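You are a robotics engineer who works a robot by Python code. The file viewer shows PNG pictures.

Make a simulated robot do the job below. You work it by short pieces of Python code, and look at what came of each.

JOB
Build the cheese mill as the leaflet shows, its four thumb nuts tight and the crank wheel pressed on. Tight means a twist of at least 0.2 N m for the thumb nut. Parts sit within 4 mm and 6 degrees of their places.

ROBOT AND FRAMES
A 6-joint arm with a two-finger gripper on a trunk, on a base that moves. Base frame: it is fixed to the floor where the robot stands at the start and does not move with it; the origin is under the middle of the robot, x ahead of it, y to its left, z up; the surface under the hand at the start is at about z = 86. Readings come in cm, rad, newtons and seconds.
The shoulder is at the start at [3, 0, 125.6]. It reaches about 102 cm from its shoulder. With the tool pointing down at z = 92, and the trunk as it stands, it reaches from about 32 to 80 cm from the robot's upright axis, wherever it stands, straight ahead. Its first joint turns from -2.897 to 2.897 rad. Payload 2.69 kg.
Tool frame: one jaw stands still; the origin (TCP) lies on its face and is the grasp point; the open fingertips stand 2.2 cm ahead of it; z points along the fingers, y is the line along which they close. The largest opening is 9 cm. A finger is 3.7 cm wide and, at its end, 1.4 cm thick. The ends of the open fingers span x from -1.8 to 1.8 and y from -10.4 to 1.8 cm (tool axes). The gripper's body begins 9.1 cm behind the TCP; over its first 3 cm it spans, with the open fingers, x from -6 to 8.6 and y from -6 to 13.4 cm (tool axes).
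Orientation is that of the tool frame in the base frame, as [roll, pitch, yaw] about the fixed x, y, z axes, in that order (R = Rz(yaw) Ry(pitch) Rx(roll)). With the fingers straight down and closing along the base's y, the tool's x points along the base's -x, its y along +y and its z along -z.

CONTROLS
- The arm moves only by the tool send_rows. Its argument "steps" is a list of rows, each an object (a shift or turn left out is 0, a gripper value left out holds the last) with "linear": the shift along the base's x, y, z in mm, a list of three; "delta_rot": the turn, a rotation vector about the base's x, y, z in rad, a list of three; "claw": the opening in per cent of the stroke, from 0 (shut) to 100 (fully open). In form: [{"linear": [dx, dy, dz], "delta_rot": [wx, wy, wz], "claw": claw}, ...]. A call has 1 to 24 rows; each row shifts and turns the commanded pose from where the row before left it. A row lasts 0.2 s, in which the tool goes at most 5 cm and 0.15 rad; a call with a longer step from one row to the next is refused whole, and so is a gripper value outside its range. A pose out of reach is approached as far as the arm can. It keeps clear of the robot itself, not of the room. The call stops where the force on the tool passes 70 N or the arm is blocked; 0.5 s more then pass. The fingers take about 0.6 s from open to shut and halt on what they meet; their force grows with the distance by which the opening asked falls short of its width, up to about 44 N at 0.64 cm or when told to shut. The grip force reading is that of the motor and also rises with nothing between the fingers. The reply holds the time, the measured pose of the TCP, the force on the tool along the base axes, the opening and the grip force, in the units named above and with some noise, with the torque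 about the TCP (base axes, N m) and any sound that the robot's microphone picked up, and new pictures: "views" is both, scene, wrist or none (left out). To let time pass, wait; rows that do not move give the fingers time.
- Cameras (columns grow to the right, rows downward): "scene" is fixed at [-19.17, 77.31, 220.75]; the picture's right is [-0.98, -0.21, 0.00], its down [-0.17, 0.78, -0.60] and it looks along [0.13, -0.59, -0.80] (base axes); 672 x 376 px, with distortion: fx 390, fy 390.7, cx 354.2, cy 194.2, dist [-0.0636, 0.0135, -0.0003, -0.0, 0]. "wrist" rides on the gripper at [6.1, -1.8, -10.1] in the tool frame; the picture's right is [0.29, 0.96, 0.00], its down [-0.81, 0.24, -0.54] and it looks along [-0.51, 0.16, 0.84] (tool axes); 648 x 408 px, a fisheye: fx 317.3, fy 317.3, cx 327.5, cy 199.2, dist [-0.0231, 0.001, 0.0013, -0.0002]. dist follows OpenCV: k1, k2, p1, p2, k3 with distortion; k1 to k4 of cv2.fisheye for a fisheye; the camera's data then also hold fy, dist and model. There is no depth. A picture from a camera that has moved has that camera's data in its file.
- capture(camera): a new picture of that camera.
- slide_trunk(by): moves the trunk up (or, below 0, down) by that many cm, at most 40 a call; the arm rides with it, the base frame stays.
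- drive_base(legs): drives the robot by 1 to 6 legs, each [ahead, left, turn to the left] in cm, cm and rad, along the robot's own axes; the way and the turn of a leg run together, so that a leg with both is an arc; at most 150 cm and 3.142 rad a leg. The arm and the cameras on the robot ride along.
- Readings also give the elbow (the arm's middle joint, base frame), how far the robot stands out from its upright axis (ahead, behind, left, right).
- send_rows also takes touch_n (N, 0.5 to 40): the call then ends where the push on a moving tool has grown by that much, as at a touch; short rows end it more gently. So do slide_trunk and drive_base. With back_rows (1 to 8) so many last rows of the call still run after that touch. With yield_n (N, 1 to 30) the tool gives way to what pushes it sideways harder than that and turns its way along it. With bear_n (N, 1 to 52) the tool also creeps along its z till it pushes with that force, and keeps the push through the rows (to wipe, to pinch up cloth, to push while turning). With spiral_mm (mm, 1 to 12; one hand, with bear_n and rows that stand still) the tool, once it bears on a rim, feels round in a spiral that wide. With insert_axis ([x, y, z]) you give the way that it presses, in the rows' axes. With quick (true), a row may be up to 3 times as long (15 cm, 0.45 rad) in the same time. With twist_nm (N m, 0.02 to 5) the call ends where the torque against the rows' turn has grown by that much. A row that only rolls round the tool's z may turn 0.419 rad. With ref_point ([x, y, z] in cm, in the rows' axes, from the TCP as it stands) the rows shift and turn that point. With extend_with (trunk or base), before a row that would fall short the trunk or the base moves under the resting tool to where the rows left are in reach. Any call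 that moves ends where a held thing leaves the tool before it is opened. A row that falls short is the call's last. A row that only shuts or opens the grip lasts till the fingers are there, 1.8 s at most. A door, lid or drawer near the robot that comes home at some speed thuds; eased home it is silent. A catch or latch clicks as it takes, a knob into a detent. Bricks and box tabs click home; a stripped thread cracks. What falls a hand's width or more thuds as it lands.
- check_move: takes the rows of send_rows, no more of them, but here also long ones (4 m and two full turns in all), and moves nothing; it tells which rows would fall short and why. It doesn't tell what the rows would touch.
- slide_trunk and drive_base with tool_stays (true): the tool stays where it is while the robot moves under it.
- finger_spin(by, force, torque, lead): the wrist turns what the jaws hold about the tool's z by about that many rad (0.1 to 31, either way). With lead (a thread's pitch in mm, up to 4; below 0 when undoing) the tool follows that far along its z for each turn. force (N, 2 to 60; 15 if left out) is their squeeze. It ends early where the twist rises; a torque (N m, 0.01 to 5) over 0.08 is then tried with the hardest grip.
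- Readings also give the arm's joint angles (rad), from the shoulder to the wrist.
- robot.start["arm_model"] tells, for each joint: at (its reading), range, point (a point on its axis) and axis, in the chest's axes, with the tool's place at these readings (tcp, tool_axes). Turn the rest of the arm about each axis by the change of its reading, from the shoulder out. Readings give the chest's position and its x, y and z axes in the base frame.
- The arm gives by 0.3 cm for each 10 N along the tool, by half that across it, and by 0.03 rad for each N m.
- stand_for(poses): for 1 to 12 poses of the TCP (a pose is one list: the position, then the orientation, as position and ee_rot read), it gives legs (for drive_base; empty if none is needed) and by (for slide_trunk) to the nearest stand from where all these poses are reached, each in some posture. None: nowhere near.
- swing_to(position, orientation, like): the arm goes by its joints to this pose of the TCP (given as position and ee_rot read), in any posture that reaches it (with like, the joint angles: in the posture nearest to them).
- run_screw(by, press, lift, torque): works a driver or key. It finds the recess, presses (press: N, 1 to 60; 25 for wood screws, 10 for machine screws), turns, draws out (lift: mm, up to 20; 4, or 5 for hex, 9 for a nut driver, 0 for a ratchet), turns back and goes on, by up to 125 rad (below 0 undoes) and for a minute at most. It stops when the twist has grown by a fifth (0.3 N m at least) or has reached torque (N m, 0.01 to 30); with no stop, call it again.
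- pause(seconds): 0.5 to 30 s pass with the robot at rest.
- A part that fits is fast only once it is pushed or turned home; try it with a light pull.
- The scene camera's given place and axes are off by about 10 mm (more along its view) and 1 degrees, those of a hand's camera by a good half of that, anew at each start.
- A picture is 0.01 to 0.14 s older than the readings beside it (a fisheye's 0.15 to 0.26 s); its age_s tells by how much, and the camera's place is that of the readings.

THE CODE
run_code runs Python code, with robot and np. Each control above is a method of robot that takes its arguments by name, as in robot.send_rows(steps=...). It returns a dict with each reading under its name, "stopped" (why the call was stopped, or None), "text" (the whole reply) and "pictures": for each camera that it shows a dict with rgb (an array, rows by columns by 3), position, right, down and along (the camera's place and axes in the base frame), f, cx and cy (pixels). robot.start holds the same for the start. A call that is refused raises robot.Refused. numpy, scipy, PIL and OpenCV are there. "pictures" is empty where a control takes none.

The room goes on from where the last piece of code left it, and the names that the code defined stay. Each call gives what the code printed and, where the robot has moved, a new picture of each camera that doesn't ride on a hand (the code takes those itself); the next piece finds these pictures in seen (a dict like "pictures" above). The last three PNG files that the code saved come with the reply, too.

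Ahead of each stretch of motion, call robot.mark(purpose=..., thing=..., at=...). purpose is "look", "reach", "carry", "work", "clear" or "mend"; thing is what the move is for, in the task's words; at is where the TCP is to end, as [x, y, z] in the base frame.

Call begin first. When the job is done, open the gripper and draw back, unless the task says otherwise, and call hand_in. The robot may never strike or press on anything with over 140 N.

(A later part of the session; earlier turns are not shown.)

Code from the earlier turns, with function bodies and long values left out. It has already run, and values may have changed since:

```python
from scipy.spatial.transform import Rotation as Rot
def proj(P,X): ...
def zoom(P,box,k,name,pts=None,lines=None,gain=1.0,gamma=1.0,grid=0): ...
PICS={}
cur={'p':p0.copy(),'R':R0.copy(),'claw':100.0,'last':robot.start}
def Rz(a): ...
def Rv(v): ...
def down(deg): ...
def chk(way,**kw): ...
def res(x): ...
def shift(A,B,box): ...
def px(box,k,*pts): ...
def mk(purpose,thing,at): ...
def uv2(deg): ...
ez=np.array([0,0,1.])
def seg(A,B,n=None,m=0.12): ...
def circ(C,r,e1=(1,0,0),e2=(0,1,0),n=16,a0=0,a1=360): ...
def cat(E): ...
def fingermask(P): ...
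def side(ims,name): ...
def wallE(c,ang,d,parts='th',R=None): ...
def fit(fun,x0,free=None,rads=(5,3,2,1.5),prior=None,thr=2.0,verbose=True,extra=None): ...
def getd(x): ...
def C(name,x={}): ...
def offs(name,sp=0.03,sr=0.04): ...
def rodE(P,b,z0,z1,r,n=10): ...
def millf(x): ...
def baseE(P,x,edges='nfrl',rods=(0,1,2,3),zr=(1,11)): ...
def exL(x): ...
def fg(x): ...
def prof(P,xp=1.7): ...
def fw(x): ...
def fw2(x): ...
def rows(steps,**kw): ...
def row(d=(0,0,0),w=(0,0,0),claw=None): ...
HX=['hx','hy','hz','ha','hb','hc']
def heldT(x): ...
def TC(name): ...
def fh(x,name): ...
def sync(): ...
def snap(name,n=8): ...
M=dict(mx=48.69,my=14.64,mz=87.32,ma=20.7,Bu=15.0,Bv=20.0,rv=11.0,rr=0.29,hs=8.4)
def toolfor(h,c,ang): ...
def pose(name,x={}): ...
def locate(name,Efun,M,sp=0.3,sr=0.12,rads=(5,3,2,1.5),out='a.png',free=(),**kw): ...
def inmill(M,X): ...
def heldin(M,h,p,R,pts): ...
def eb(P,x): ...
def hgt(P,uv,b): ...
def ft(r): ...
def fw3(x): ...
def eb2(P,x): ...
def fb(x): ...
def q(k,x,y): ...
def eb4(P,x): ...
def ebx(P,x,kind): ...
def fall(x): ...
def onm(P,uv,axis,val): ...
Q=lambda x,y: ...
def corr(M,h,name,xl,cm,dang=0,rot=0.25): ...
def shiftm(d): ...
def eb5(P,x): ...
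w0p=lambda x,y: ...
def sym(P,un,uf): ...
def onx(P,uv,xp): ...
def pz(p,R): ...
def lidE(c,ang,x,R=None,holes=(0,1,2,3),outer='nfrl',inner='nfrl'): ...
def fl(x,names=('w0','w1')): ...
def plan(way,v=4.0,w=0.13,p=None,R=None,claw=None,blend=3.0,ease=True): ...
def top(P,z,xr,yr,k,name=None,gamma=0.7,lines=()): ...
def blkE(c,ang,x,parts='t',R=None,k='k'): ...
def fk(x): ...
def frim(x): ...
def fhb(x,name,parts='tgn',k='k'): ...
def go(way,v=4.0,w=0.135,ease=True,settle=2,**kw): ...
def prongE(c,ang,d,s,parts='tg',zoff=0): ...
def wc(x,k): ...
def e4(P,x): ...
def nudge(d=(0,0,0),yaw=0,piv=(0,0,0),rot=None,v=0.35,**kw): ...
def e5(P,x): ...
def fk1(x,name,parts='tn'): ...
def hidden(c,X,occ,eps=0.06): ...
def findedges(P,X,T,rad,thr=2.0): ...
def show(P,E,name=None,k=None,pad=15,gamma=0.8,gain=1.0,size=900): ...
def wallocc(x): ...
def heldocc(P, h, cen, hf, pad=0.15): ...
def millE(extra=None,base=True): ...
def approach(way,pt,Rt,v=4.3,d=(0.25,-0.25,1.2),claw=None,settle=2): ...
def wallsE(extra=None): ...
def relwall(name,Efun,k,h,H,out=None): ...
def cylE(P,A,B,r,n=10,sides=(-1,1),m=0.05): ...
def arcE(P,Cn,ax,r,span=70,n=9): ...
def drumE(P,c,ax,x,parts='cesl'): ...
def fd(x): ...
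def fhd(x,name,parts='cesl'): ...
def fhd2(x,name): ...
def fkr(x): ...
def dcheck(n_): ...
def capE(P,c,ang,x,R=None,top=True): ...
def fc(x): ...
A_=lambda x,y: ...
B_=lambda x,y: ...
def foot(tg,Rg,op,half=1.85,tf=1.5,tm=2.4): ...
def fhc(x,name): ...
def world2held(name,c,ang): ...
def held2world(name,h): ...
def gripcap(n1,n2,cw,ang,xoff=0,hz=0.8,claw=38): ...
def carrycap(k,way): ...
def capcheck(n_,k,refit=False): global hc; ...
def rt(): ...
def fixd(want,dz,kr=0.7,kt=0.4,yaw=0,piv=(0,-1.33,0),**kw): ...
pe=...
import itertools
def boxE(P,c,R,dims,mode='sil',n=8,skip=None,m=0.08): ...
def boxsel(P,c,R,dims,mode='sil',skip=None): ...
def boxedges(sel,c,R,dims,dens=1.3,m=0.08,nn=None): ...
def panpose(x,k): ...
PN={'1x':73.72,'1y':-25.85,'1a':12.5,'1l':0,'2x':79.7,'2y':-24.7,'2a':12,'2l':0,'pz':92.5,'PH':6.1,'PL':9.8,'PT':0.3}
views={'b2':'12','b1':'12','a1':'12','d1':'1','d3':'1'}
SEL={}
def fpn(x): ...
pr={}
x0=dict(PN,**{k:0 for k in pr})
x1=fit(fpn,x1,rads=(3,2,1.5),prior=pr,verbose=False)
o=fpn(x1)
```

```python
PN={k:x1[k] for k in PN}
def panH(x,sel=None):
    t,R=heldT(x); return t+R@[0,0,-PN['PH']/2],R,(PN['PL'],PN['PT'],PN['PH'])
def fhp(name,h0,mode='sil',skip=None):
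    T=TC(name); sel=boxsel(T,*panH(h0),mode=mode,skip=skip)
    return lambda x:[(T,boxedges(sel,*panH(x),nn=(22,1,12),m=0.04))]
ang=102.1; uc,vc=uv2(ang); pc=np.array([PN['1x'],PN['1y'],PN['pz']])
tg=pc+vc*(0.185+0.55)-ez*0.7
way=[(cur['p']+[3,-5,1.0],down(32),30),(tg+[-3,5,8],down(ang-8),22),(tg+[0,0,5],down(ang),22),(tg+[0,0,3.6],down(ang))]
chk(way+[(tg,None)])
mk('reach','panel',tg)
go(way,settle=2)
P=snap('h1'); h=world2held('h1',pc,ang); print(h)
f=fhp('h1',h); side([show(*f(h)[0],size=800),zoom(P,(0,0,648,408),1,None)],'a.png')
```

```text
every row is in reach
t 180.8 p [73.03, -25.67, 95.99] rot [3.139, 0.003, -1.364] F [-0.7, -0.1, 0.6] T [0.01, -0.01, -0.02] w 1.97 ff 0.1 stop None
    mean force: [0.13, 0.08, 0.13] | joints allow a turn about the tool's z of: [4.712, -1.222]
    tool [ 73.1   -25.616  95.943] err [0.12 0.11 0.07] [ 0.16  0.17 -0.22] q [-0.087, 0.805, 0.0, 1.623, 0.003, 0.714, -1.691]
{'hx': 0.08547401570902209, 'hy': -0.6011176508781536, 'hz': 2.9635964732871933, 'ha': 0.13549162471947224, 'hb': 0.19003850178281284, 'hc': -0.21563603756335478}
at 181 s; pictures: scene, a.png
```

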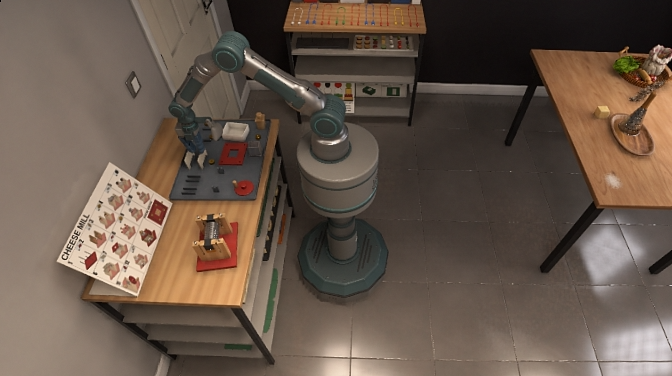

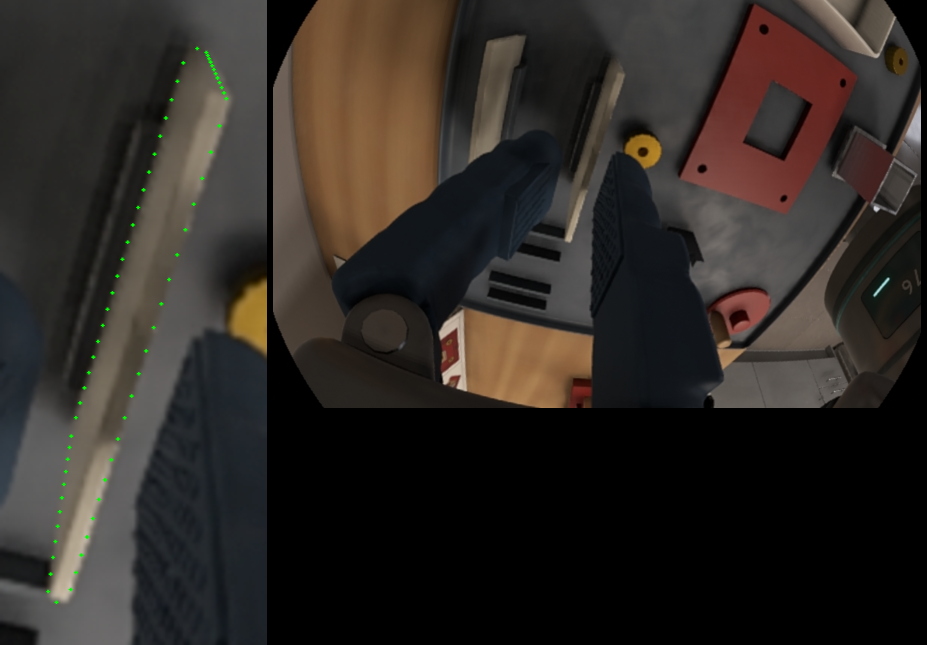

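```python
h=fit(f,h,['hx','hy','hz','hc'],rads=(3,2,1.5),prior={'hz':(h['hz'],0.08)})
gap=-h['hy']-0.18; print(gap); assert 0.2<gap<0.65
dz=h['hz']+0.7
r=rows([row(-ez*dz*0.3-vc*0.1+uc*(-h['hx'])),row(-ez*dz*0.4-vc*0.1,claw=18),row(-ez*dz*0.25,claw=15),row(-ez*dz*0.05-vc*(gap-0.25)),row(),row(claw=0),row()])
P=snap('h2'); h=dict(h,hx=0,hy=-0.18,hz=-0.7); f=fhp('h2',h)
side([show(*f(h)[0],size=800),zoom(P,(200,30,460,330),3,None,gamma=0.7)],'a.png')
```

```text
hx=0.162(0.02) hy=-0.576(0.01) hz=2.957(0.04) hc=-0.082(0.07) | n [70] med 0.24
0.39582262481954705
t 182.7 p [73.36, -25.76, 92.38] rot [-3.134, 0.003, -1.361] F [3.5, 1.6, -0.2] T [0.05, -0.17, 0.04] w 0.39 ff 41.6 stop None
    mean force: [1.59, 0.23, -0.3] | joints allow a turn about the tool's z of: [4.712, -1.222]
    tool [ 73.395 -25.736  92.346]
at 183 s; pictures: scene, a.png
```

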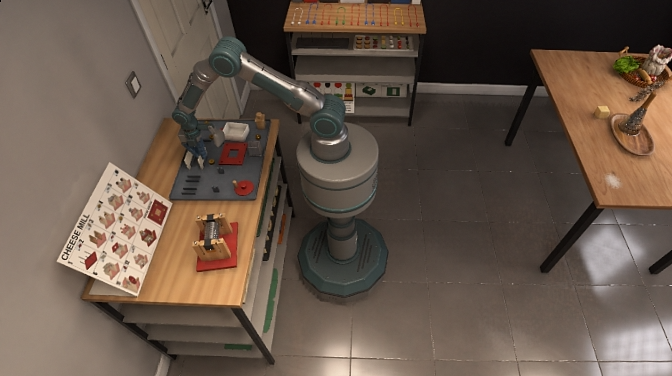

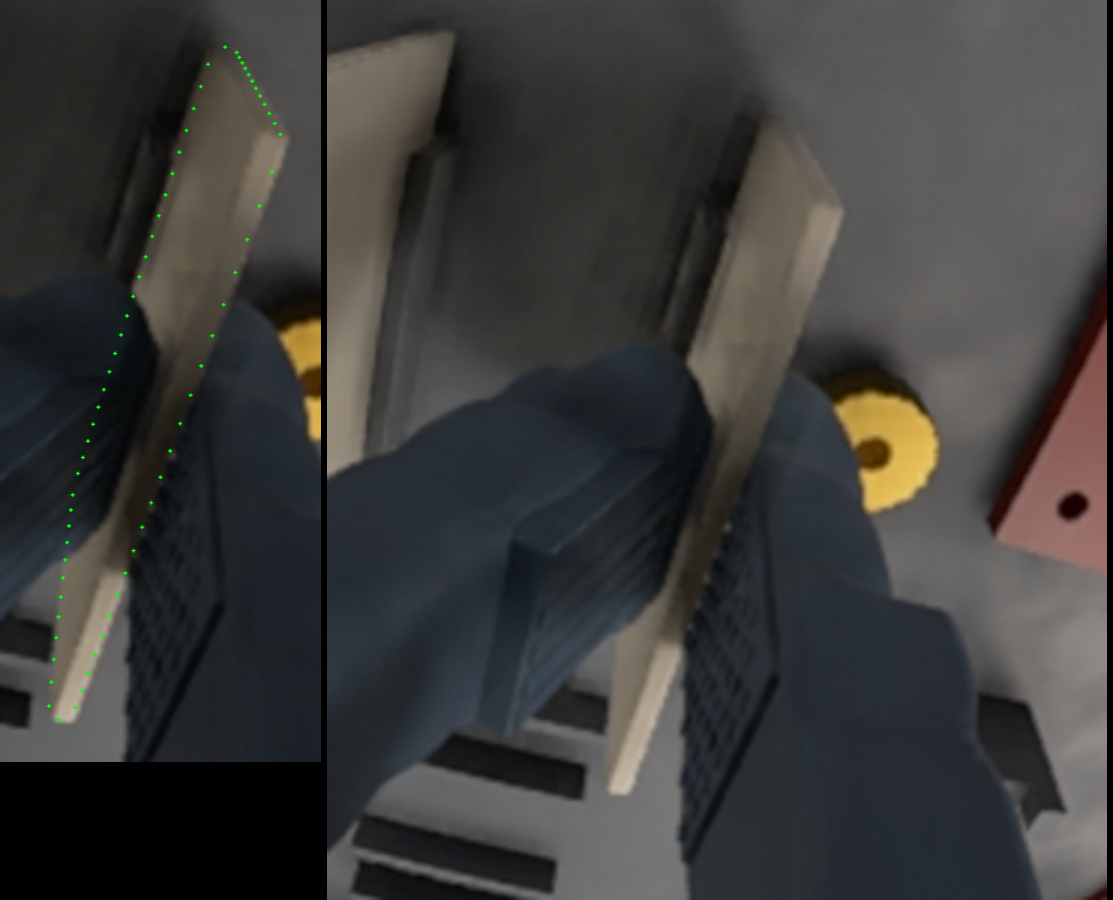

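```python
hp=fit(f,h,HX,rads=(3,2,1.5),prior={'hz':(-0.63,0.08),'ha':(0,0.5),'hb':(0,0.5),'hy':(-0.19,0.03)})
def panmouth(x,s): 
    g=(x['g0']+x['g1'])/2; a=np.array([x['Lu']+s*g,x['Lv']]); b=np.array([x['Ru']+s*g,x['Rv']]); m=(a+b)/2
    return np.array([m[0],m[1],x['WT']]),np.degrees(np.arctan2(-(a-b)[0],(a-b)[1]))
Mw=dict(M,Lu=-0.08,Ru=-0.14,Lv=5.47,Rv=-5.47)
def carrypanel(s,via):
    m,a=panmouth(Mw,s); c=millf(M)(*m)+ez*(PN['PH']+0.7)
    pt,Rt=toolfor(dict(hp,ha=0,hb=0),c,M['ma']+90+a)
    mk('carry','panel',pt-ez*5.5)
    approach(via+[(pt+shiftm((1,-6,3.0)),Rt),(pt+ez*2.6,Rt)],pt,Rt,d=(0.1,-0.2,1.2))
p=cur['p']
carrypanel(-1,[(p+[0,0,3.0],None),(p+[-1,2,9.5],None)])
P=snap('h3'); zoom(P,(150,0,560,330),3,'a.png',gamma=0.7)
```

```text
hx=0.086(0.01) hy=-0.149(0.01) hz=-0.803(0.03) ha=1.068(0.09) hb=0.012(0.23) hc=-0.018(0.09) | n [54] med 0.24
t 187.2 p [45.6, 13.38, 105.43] rot [3.131, 0.002, -1.214] F [0.3, -0.2, -0.8] T [-0.03, 0.0, 0.0] w 0.39 ff 41.6 stop None
    mean force: [-0.18, 0.18, 0.0] | joints allow a turn about the tool's z of: [4.014, -1.92]
    tool [ 45.622  13.53  105.457] err [ 0.09  0.11 -0.07] [-0.04  0.55  0.36] q [-0.941, 0.564, 0.0, 1.777, 0.01, 0.806, -0.991]
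at 187 s; pictures: scene, a.png
```

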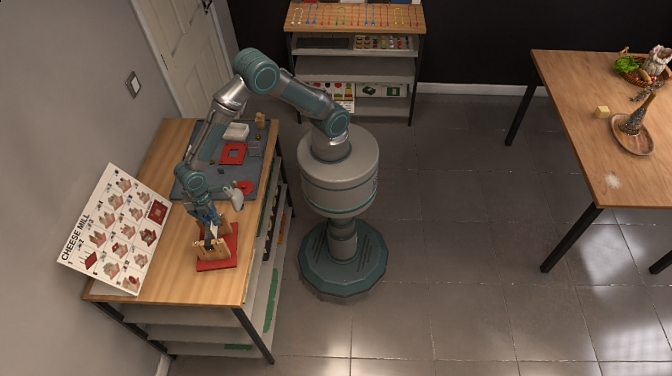

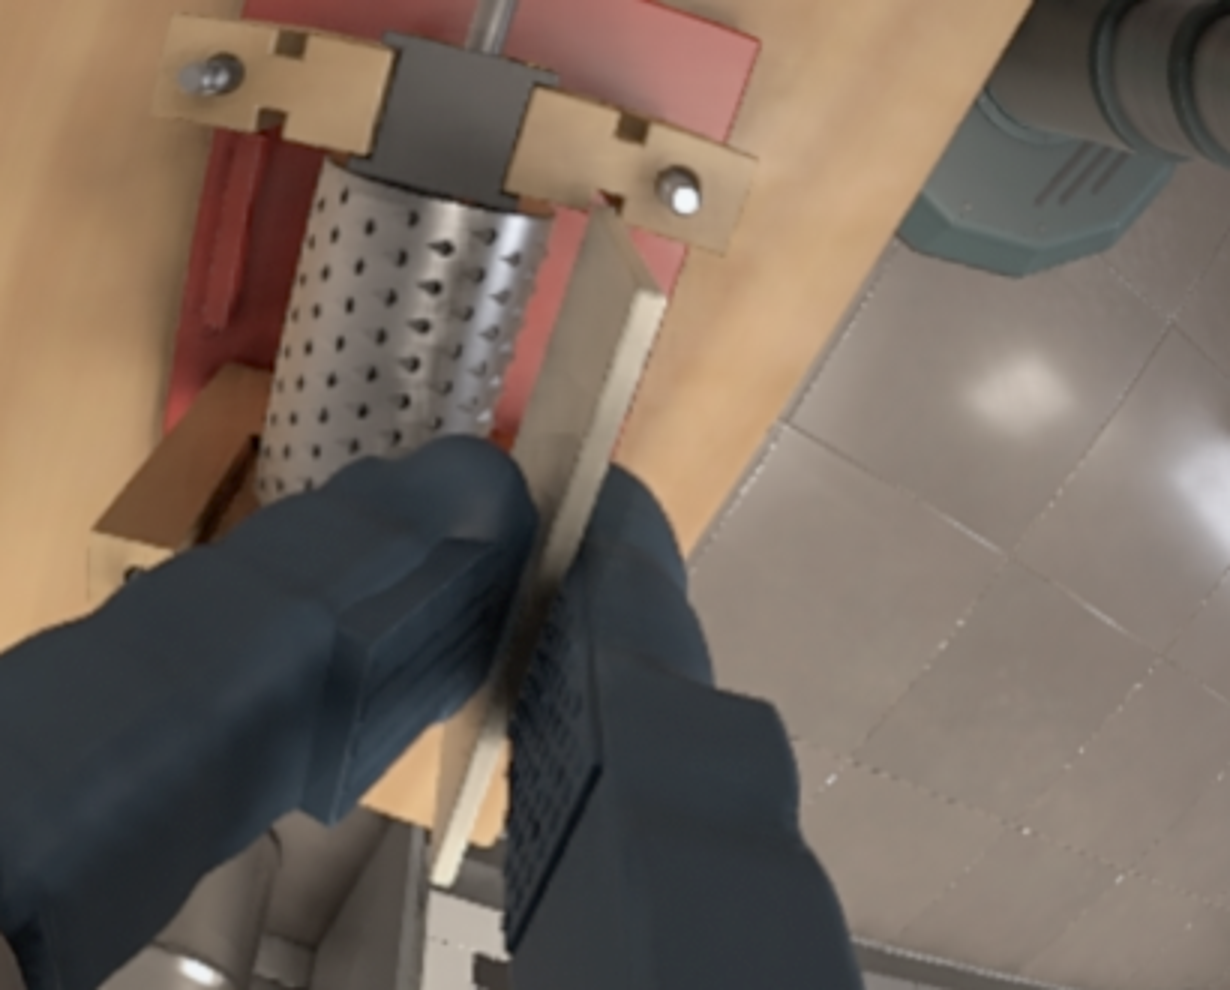

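```python
def pancheck(n_,s,refit=True):
    global hp
    P=snap(n_)
    f=fhp(n_,hp)
    if refit: hp=fit(f,hp,HX,rads=(3,2,1.5),thr=1.0,prior={'hz':(hp['hz'],0.08),'ha':(0,0.7),'hb':(0,0.4),'hy':(-0.18,0.04),'hc':(0,0.4)})
    def e_(P,x):
        E=[]
        for s_ in (-1,1): E+=prongE(*wc(x,'R'),x,s_,'esoig')
        for s_ in (-1,1): E+=prongE(*wc(x,'L'),x,s_,'eo')
        P['occ']=wallocc(x)+[heldocc(P,hp,(0,0,-PN['PH']/2),(PN['PL']/2,0.19,PN['PH']/2),0.12)]
        return E
    pri=offs(n_,0.3,0.1); pri[n_+'_c']=(0,0.5)
    def fn(x): P=C(n_,x); return [(P,e_(P,x))]
    xl=fit(fn,dict(Mw,**{k:0 for k in pri}),list(pri),prior=pri,rads=(6,4,2.5,1.5))
    L=PN['PL']/2; X,a_=heldin(M,hp,*pose(n_,xl),[(-L,0,-PN['PH']),(L,0,-PN['PH']),(0,0,0)]); g=(Mw['g0']+Mw['g1'])/2
    print('right end',X[0]-[Mw['Ru']+s*g,Mw['Rv']+0.97-0.48,Mw['WT']],'left end',X[1]-[Mw['Lu']+s*g,Mw['Lv']-0.97+0.48,Mw['WT']])
    Rw=Rz(-np.radians(M['ma']+90))@pose(n_,xl)[1]@heldT(hp)[1]; a=Rz(np.pi/2)@np.degrees(Rot.from_matrix(Rw).as_rotvec()); print('angles (mill)',a,'yaw wanted',panmouth(Mw,s)[1])
    side([show(*fn(xl)[0],size=900),show(*f(hp)[0],size=800)],'a.png'); zoom(P,(300,30,400,120),10,'b.png',gamma=0.9)
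    return xl
xl=pancheck('h3b',-1)
```

```text
hx=0.051(0.01) hy=-0.149(0.01) hz=-0.788(0.03) ha=0.587(0.08) hb=0.093(0.20) hc=-0.098(0.07) | n [51] med 0.12
h3b_x=0.024(0.01) h3b_y=-0.071(0.01) h3b_z=0.032(0.02) h3b_a=-0.085(0.08) h3b_b=-0.019(0.10) h3b_c=-0.137(0.06) | n [114] med 0.14
right end [0.158 0.198 0.65 ] left end [ 0.1   -0.143  0.645]
angles (mill) [-0.028 -0.047 -0.016] yaw wanted -0.314233300096686
at 187 s; pictures: a.png, b.png
```

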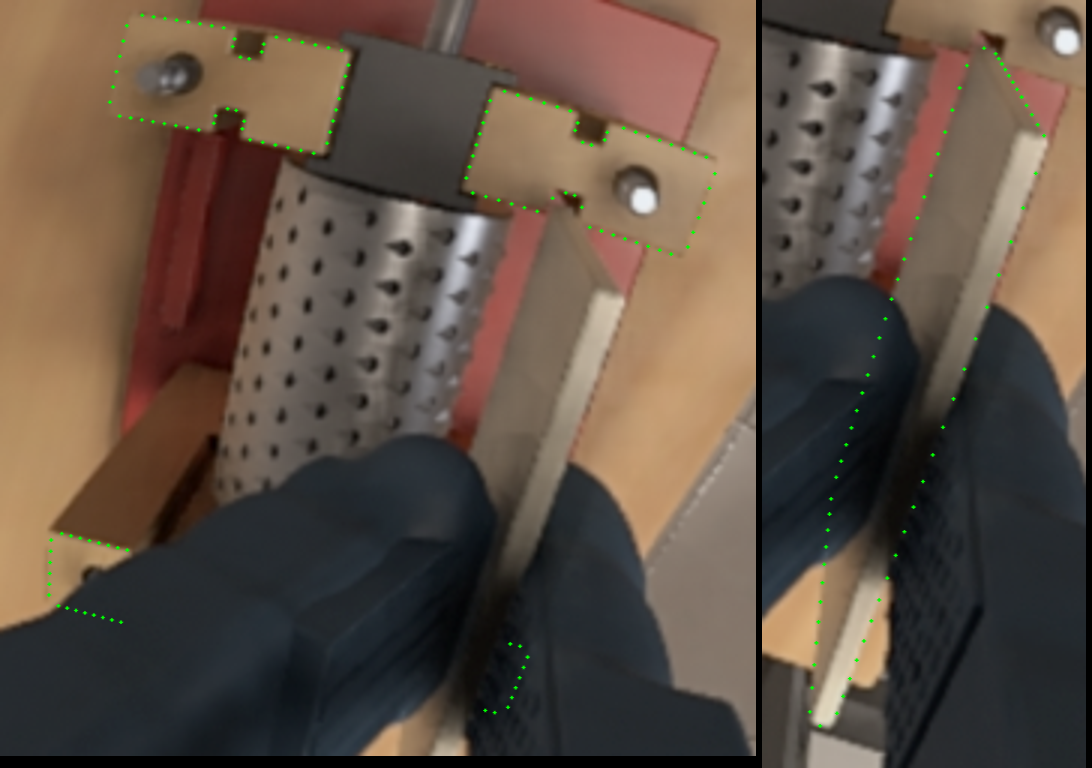

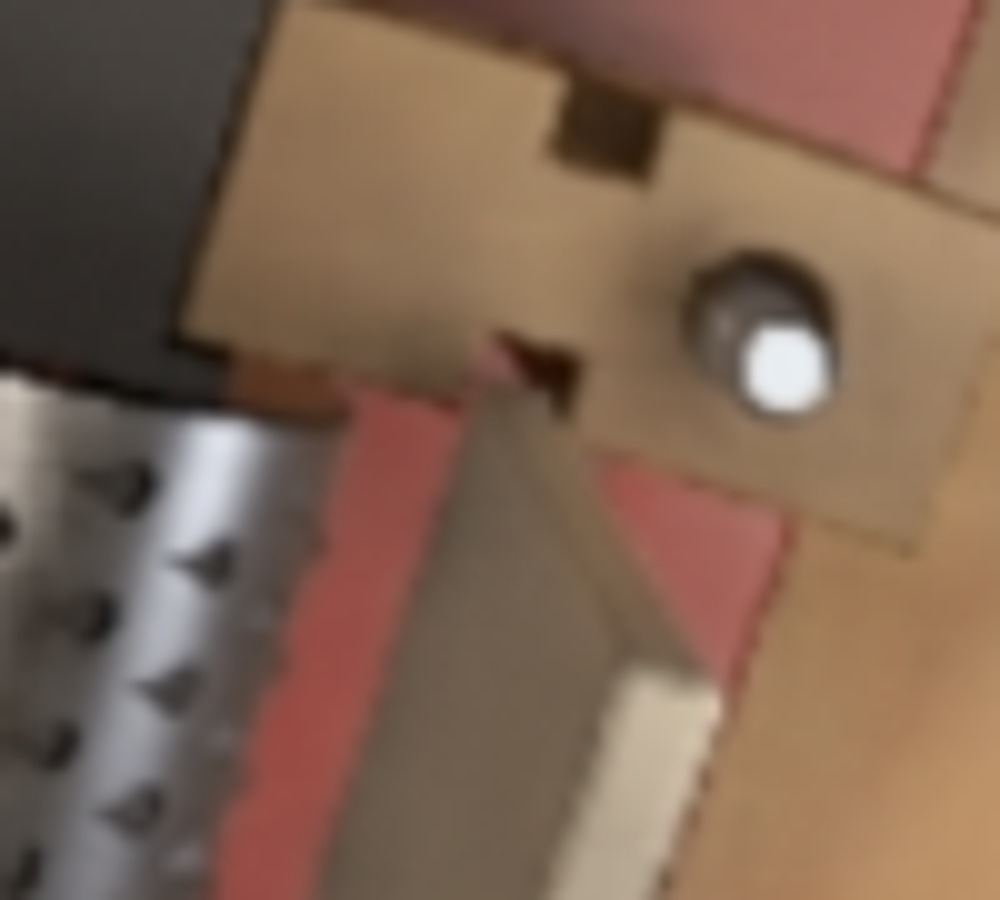

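```python
nudge((-0.14,-0.03,-0.2),yaw=-0.3,piv=(0,-0.18,5.6))
xl=pancheck('h4',-1,refit=False)
```

```text
t 187.8 p [45.36, 13.34, 105.28] rot [3.131, 0.001, -1.222] F [0.7, 0.8, -0.7] T [-0.02, 0.01, -0.02] w 0.39 ff 41.8 stop None
    mean force: [-0.16, 0.24, -0.14] | joints allow a turn about the tool's z of: [3.84, -1.92]
    tool [ 45.39   13.399 105.338] err [-0.11 -0.05  0.08] [-0.05  0.11 -0.2 ] q [-0.942, 0.562, 0.0, 1.787, 0.01, 0.798, -0.983]
h4_x=0.039(0.01) h4_y=-0.064(0.01) h4_z=-0.056(0.02) h4_a=-0.070(0.08) h4_b=-0.015(0.10) h4_c=-0.123(0.06) | n [116] med 0.17
right end [-0.141  0.156  0.442] left end [-0.117 -0.185  0.438]
angles (mill) [-0.025  0.071 -0.503] yaw wanted -0.314233300096686
at 188 s; pictures: scene, a.png, b.png
```

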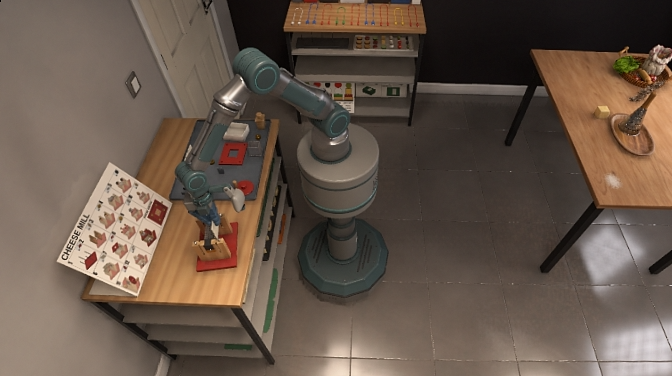

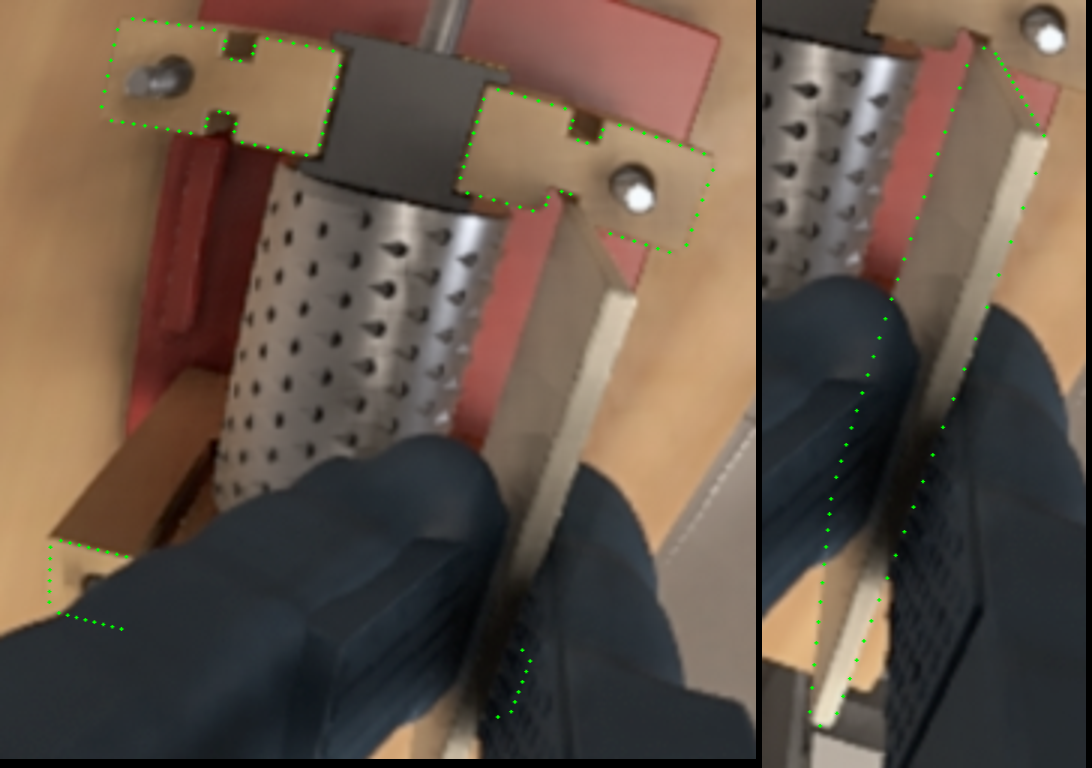

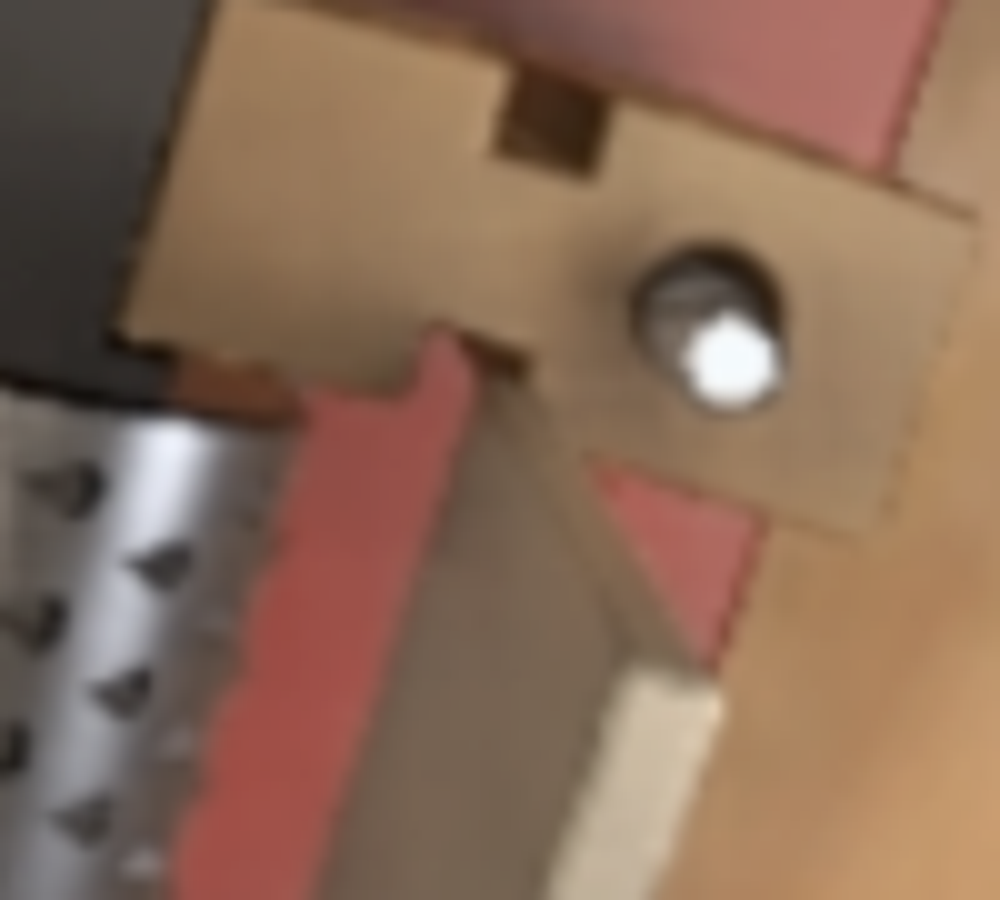

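```python
p0=cur['p'].copy(); D=p0[2]-99.6
r=rows([row(shiftm((0.11,0.01,-0.08))),row((0,0,-0.17))]+[row((0,0,-(D-0.25)/12))]*12,touch_n=3)
ft(r); print('went',inmill(M,cur['p'])-inmill(M,p0))
P=snap('h5'); zoom(P,(150,0,560,330),3,'a.png',gamma=0.7)
```

```text
t 189.2 p [45.56, 13.44, 104.98] rot [3.136, 0.005, -1.223] F [1.6, -0.2, 1.1] T [0.05, -0.07, -0.06] w 0.39 ff 41.7 stop stopped in row 5: the force on the tool changed by as much as was asked; the commanded pose now lies on the row's line, as far along as the tool got
    joints allow a turn about the tool's z of: [4.014, -1.92] | stopped in row 5: the force on the tool changed by as much as was asked; the commanded pose now lies on the row's line, as far along as the tool got
    tool [ 45.513  13.467 104.926]
    mill F [ 1.429 -0.748  1.1  ] T [ 0.022 -0.083 -0.06 ]
went [ 0.139  0.021 -0.412]
at 189 s; pictures: scene, a.png
```

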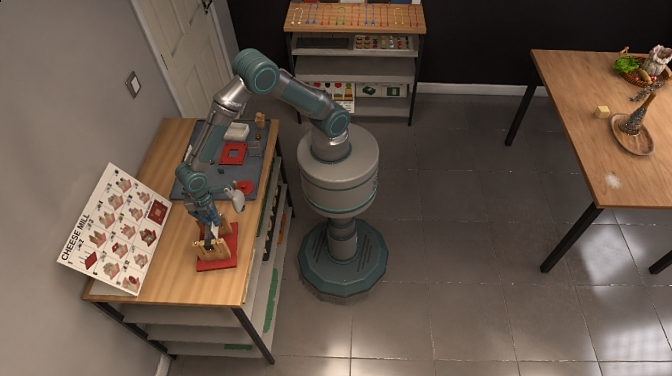

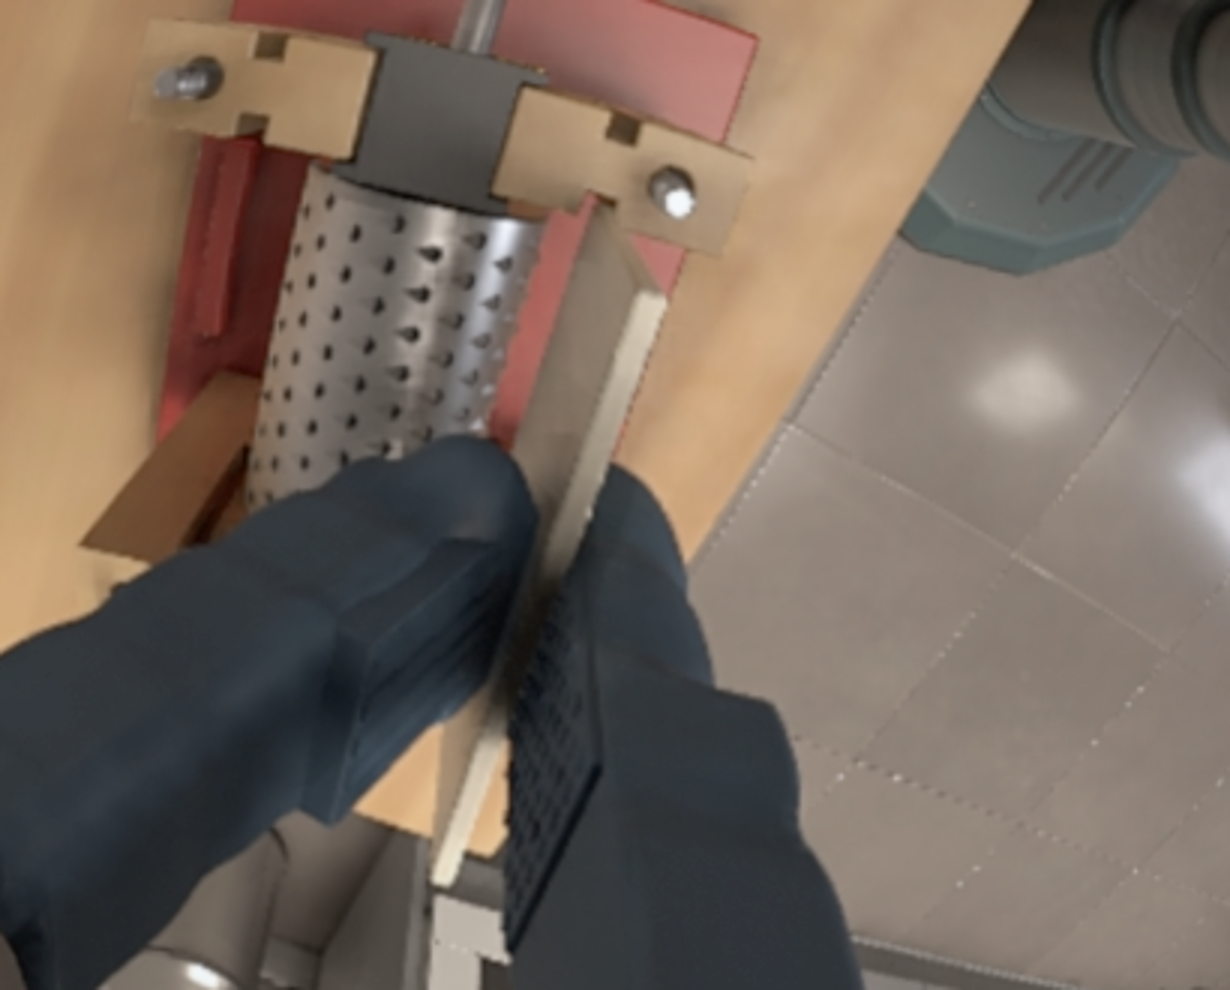

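```python
xl=pancheck('h5b',-1,refit=True)
```

```text
hx=0.048(0.01) hy=-0.142(0.01) hz=-0.792(0.03) ha=0.745(0.08) hb=0.165(0.21) hc=-0.110(0.07) | n [49] med 0.12
h5b_x=-0.007(0.01) h5b_y=-0.092(0.01) h5b_z=0.012(0.02) h5b_a=-0.098(0.08) h5b_b=-0.023(0.10) h5b_c=-0.184(0.05) | n [114] med 0.19
right end [-0.027  0.167  0.105] left end [ 0.013 -0.175  0.098]
angles (mill) [-0.044 -0.349 -0.592] yaw wanted -0.314233300096686
at 189 s; pictures: a.png, b.png
```

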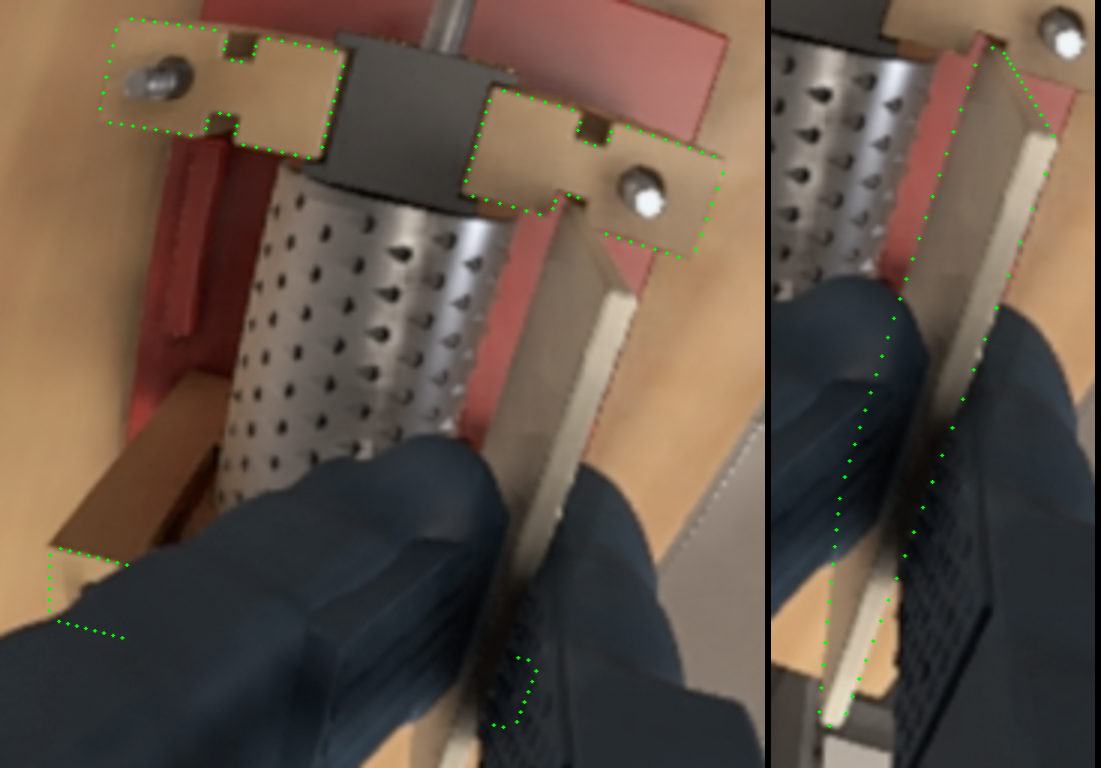

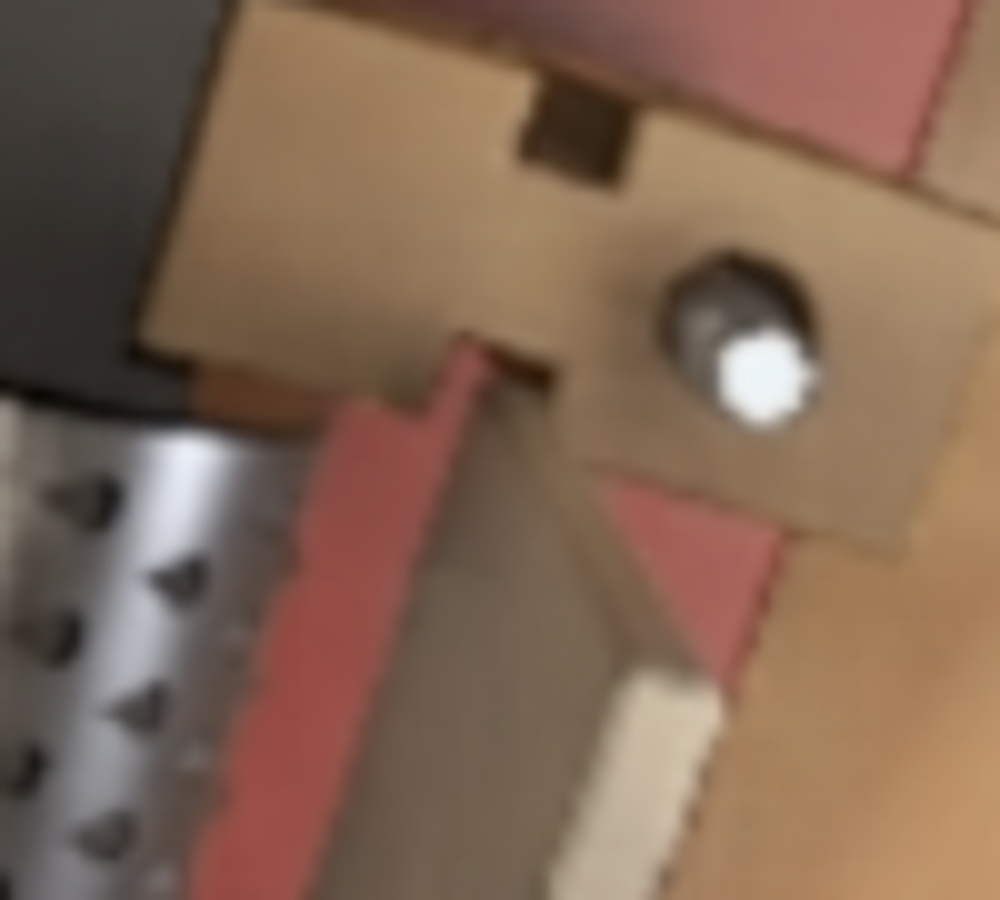

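```python
p0=cur['p'].copy(); D=p0[2]-99.6
r=rows([row(shiftm((0.07,0.0,0.03))),row(shiftm((0.02,0,-0.03))),row((0,0,-0.2))]+[row((0,0,-(D-0.2)/11))]*11,touch_n=3.5)
ft(r); print('went',inmill(M,cur['p'])-inmill(M,p0))
P=snap('h6'); zoom(P,(150,0,560,330),3,'a.png',gamma=0.7); zoom(P,(300,30,400,120),10,'b.png',gamma=0.9)
```

```text
t 192.9 p [45.57, 13.44, 99.45] rot [3.134, 0.003, -1.223] F [2.0, 0.3, -1.1] T [0.06, -0.13, 0.01] w 0.39 ff 41.5 stop None
    joints allow a turn about the tool's z of: [4.014, -1.92]
    tool [45.566 13.435 99.448]
    mill F [ 1.978 -0.419 -1.1  ] T [ 0.011 -0.143  0.01 ]
went [ 0.039 -0.049 -5.478]
at 193 s; pictures: scene, a.png, b.png
```

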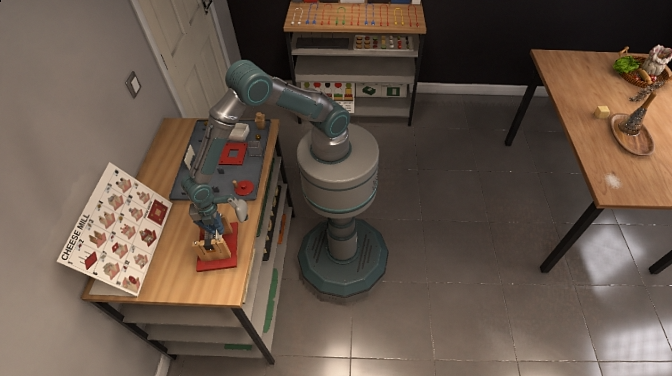

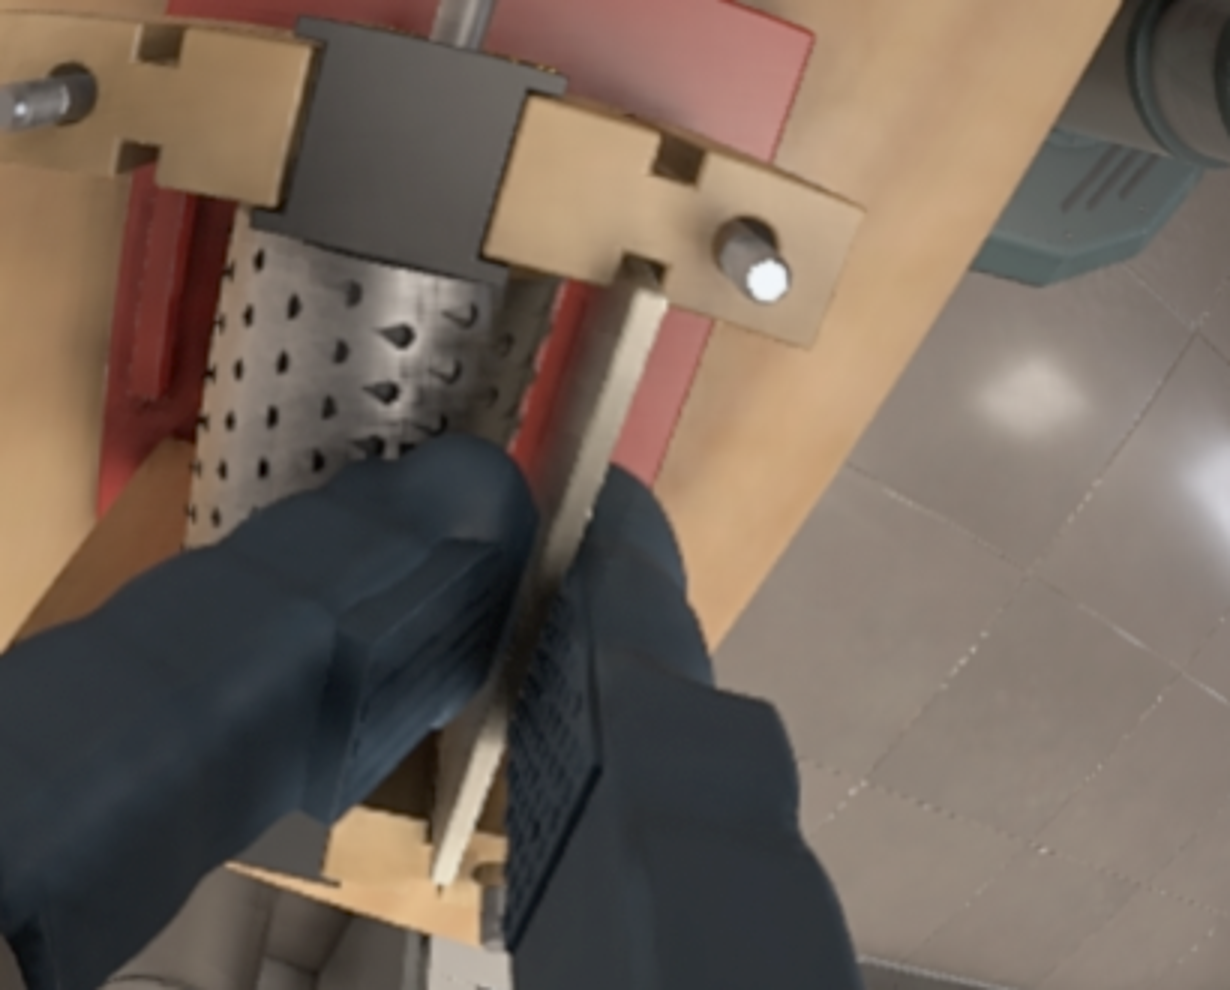

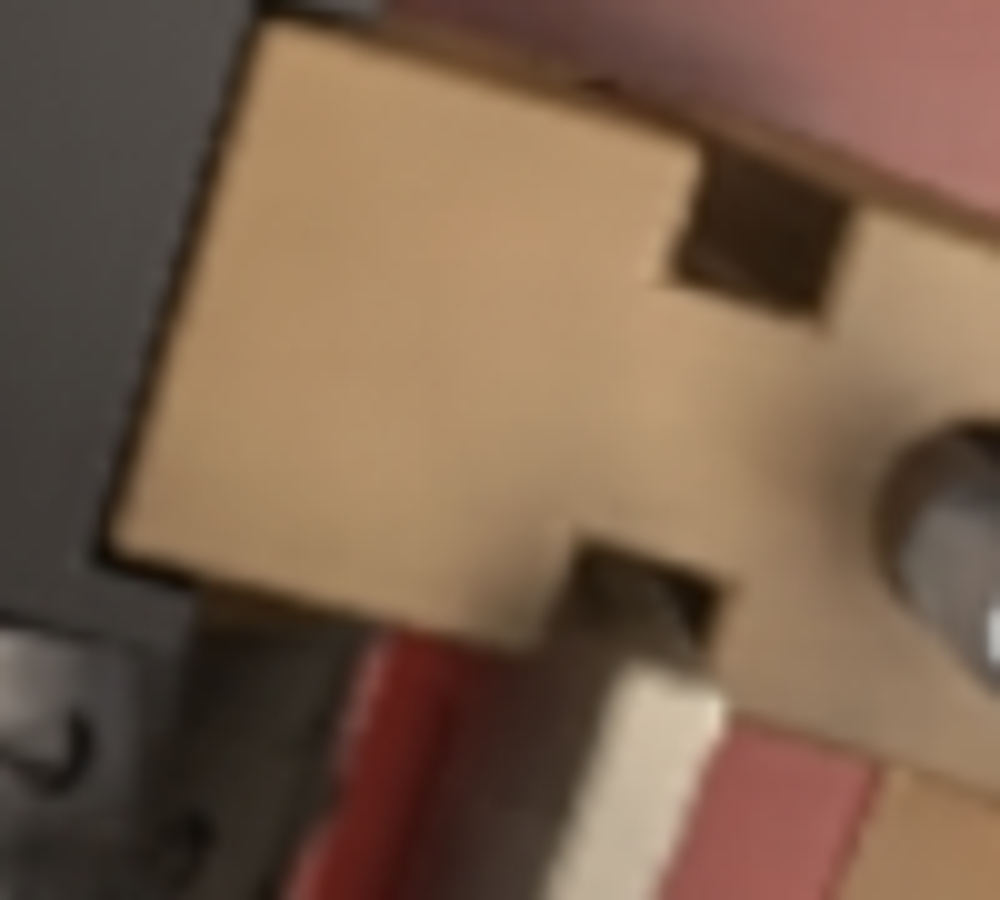

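```python
p0=cur['p'].copy()
mk('clear','panel',p0+ez*5)
r=rows([row(shiftm((-0.12,0.0,0.1)),claw=11),row(shiftm((-0.15,0,0.15))),row((0,0,0.8)),row((0,0,2.0),claw=16),row((0,0,1.5),claw=22),row((0,0,0.45)),row(),row()])
P=snap('h7'); zoom(P,(150,0,560,330),3,'a.png',gamma=0.7); zoom(P,(300,30,400,120),10,'b.png',gamma=0.9)
```

```text
t 194.6 p [45.18, 13.29, 104.51] rot [3.132, 0.002, -1.221] F [-0.6, -0.2, -0.5] T [0.01, 0.0, -0.02] w 2.0 ff 0.1 stop None
    mean force: [0.02, -0.17, 0.35] | joints allow a turn about the tool's z of: [3.84, -1.92]
    tool [ 45.201  13.311 104.513]
at 195 s; pictures: scene, a.png, b.png
```

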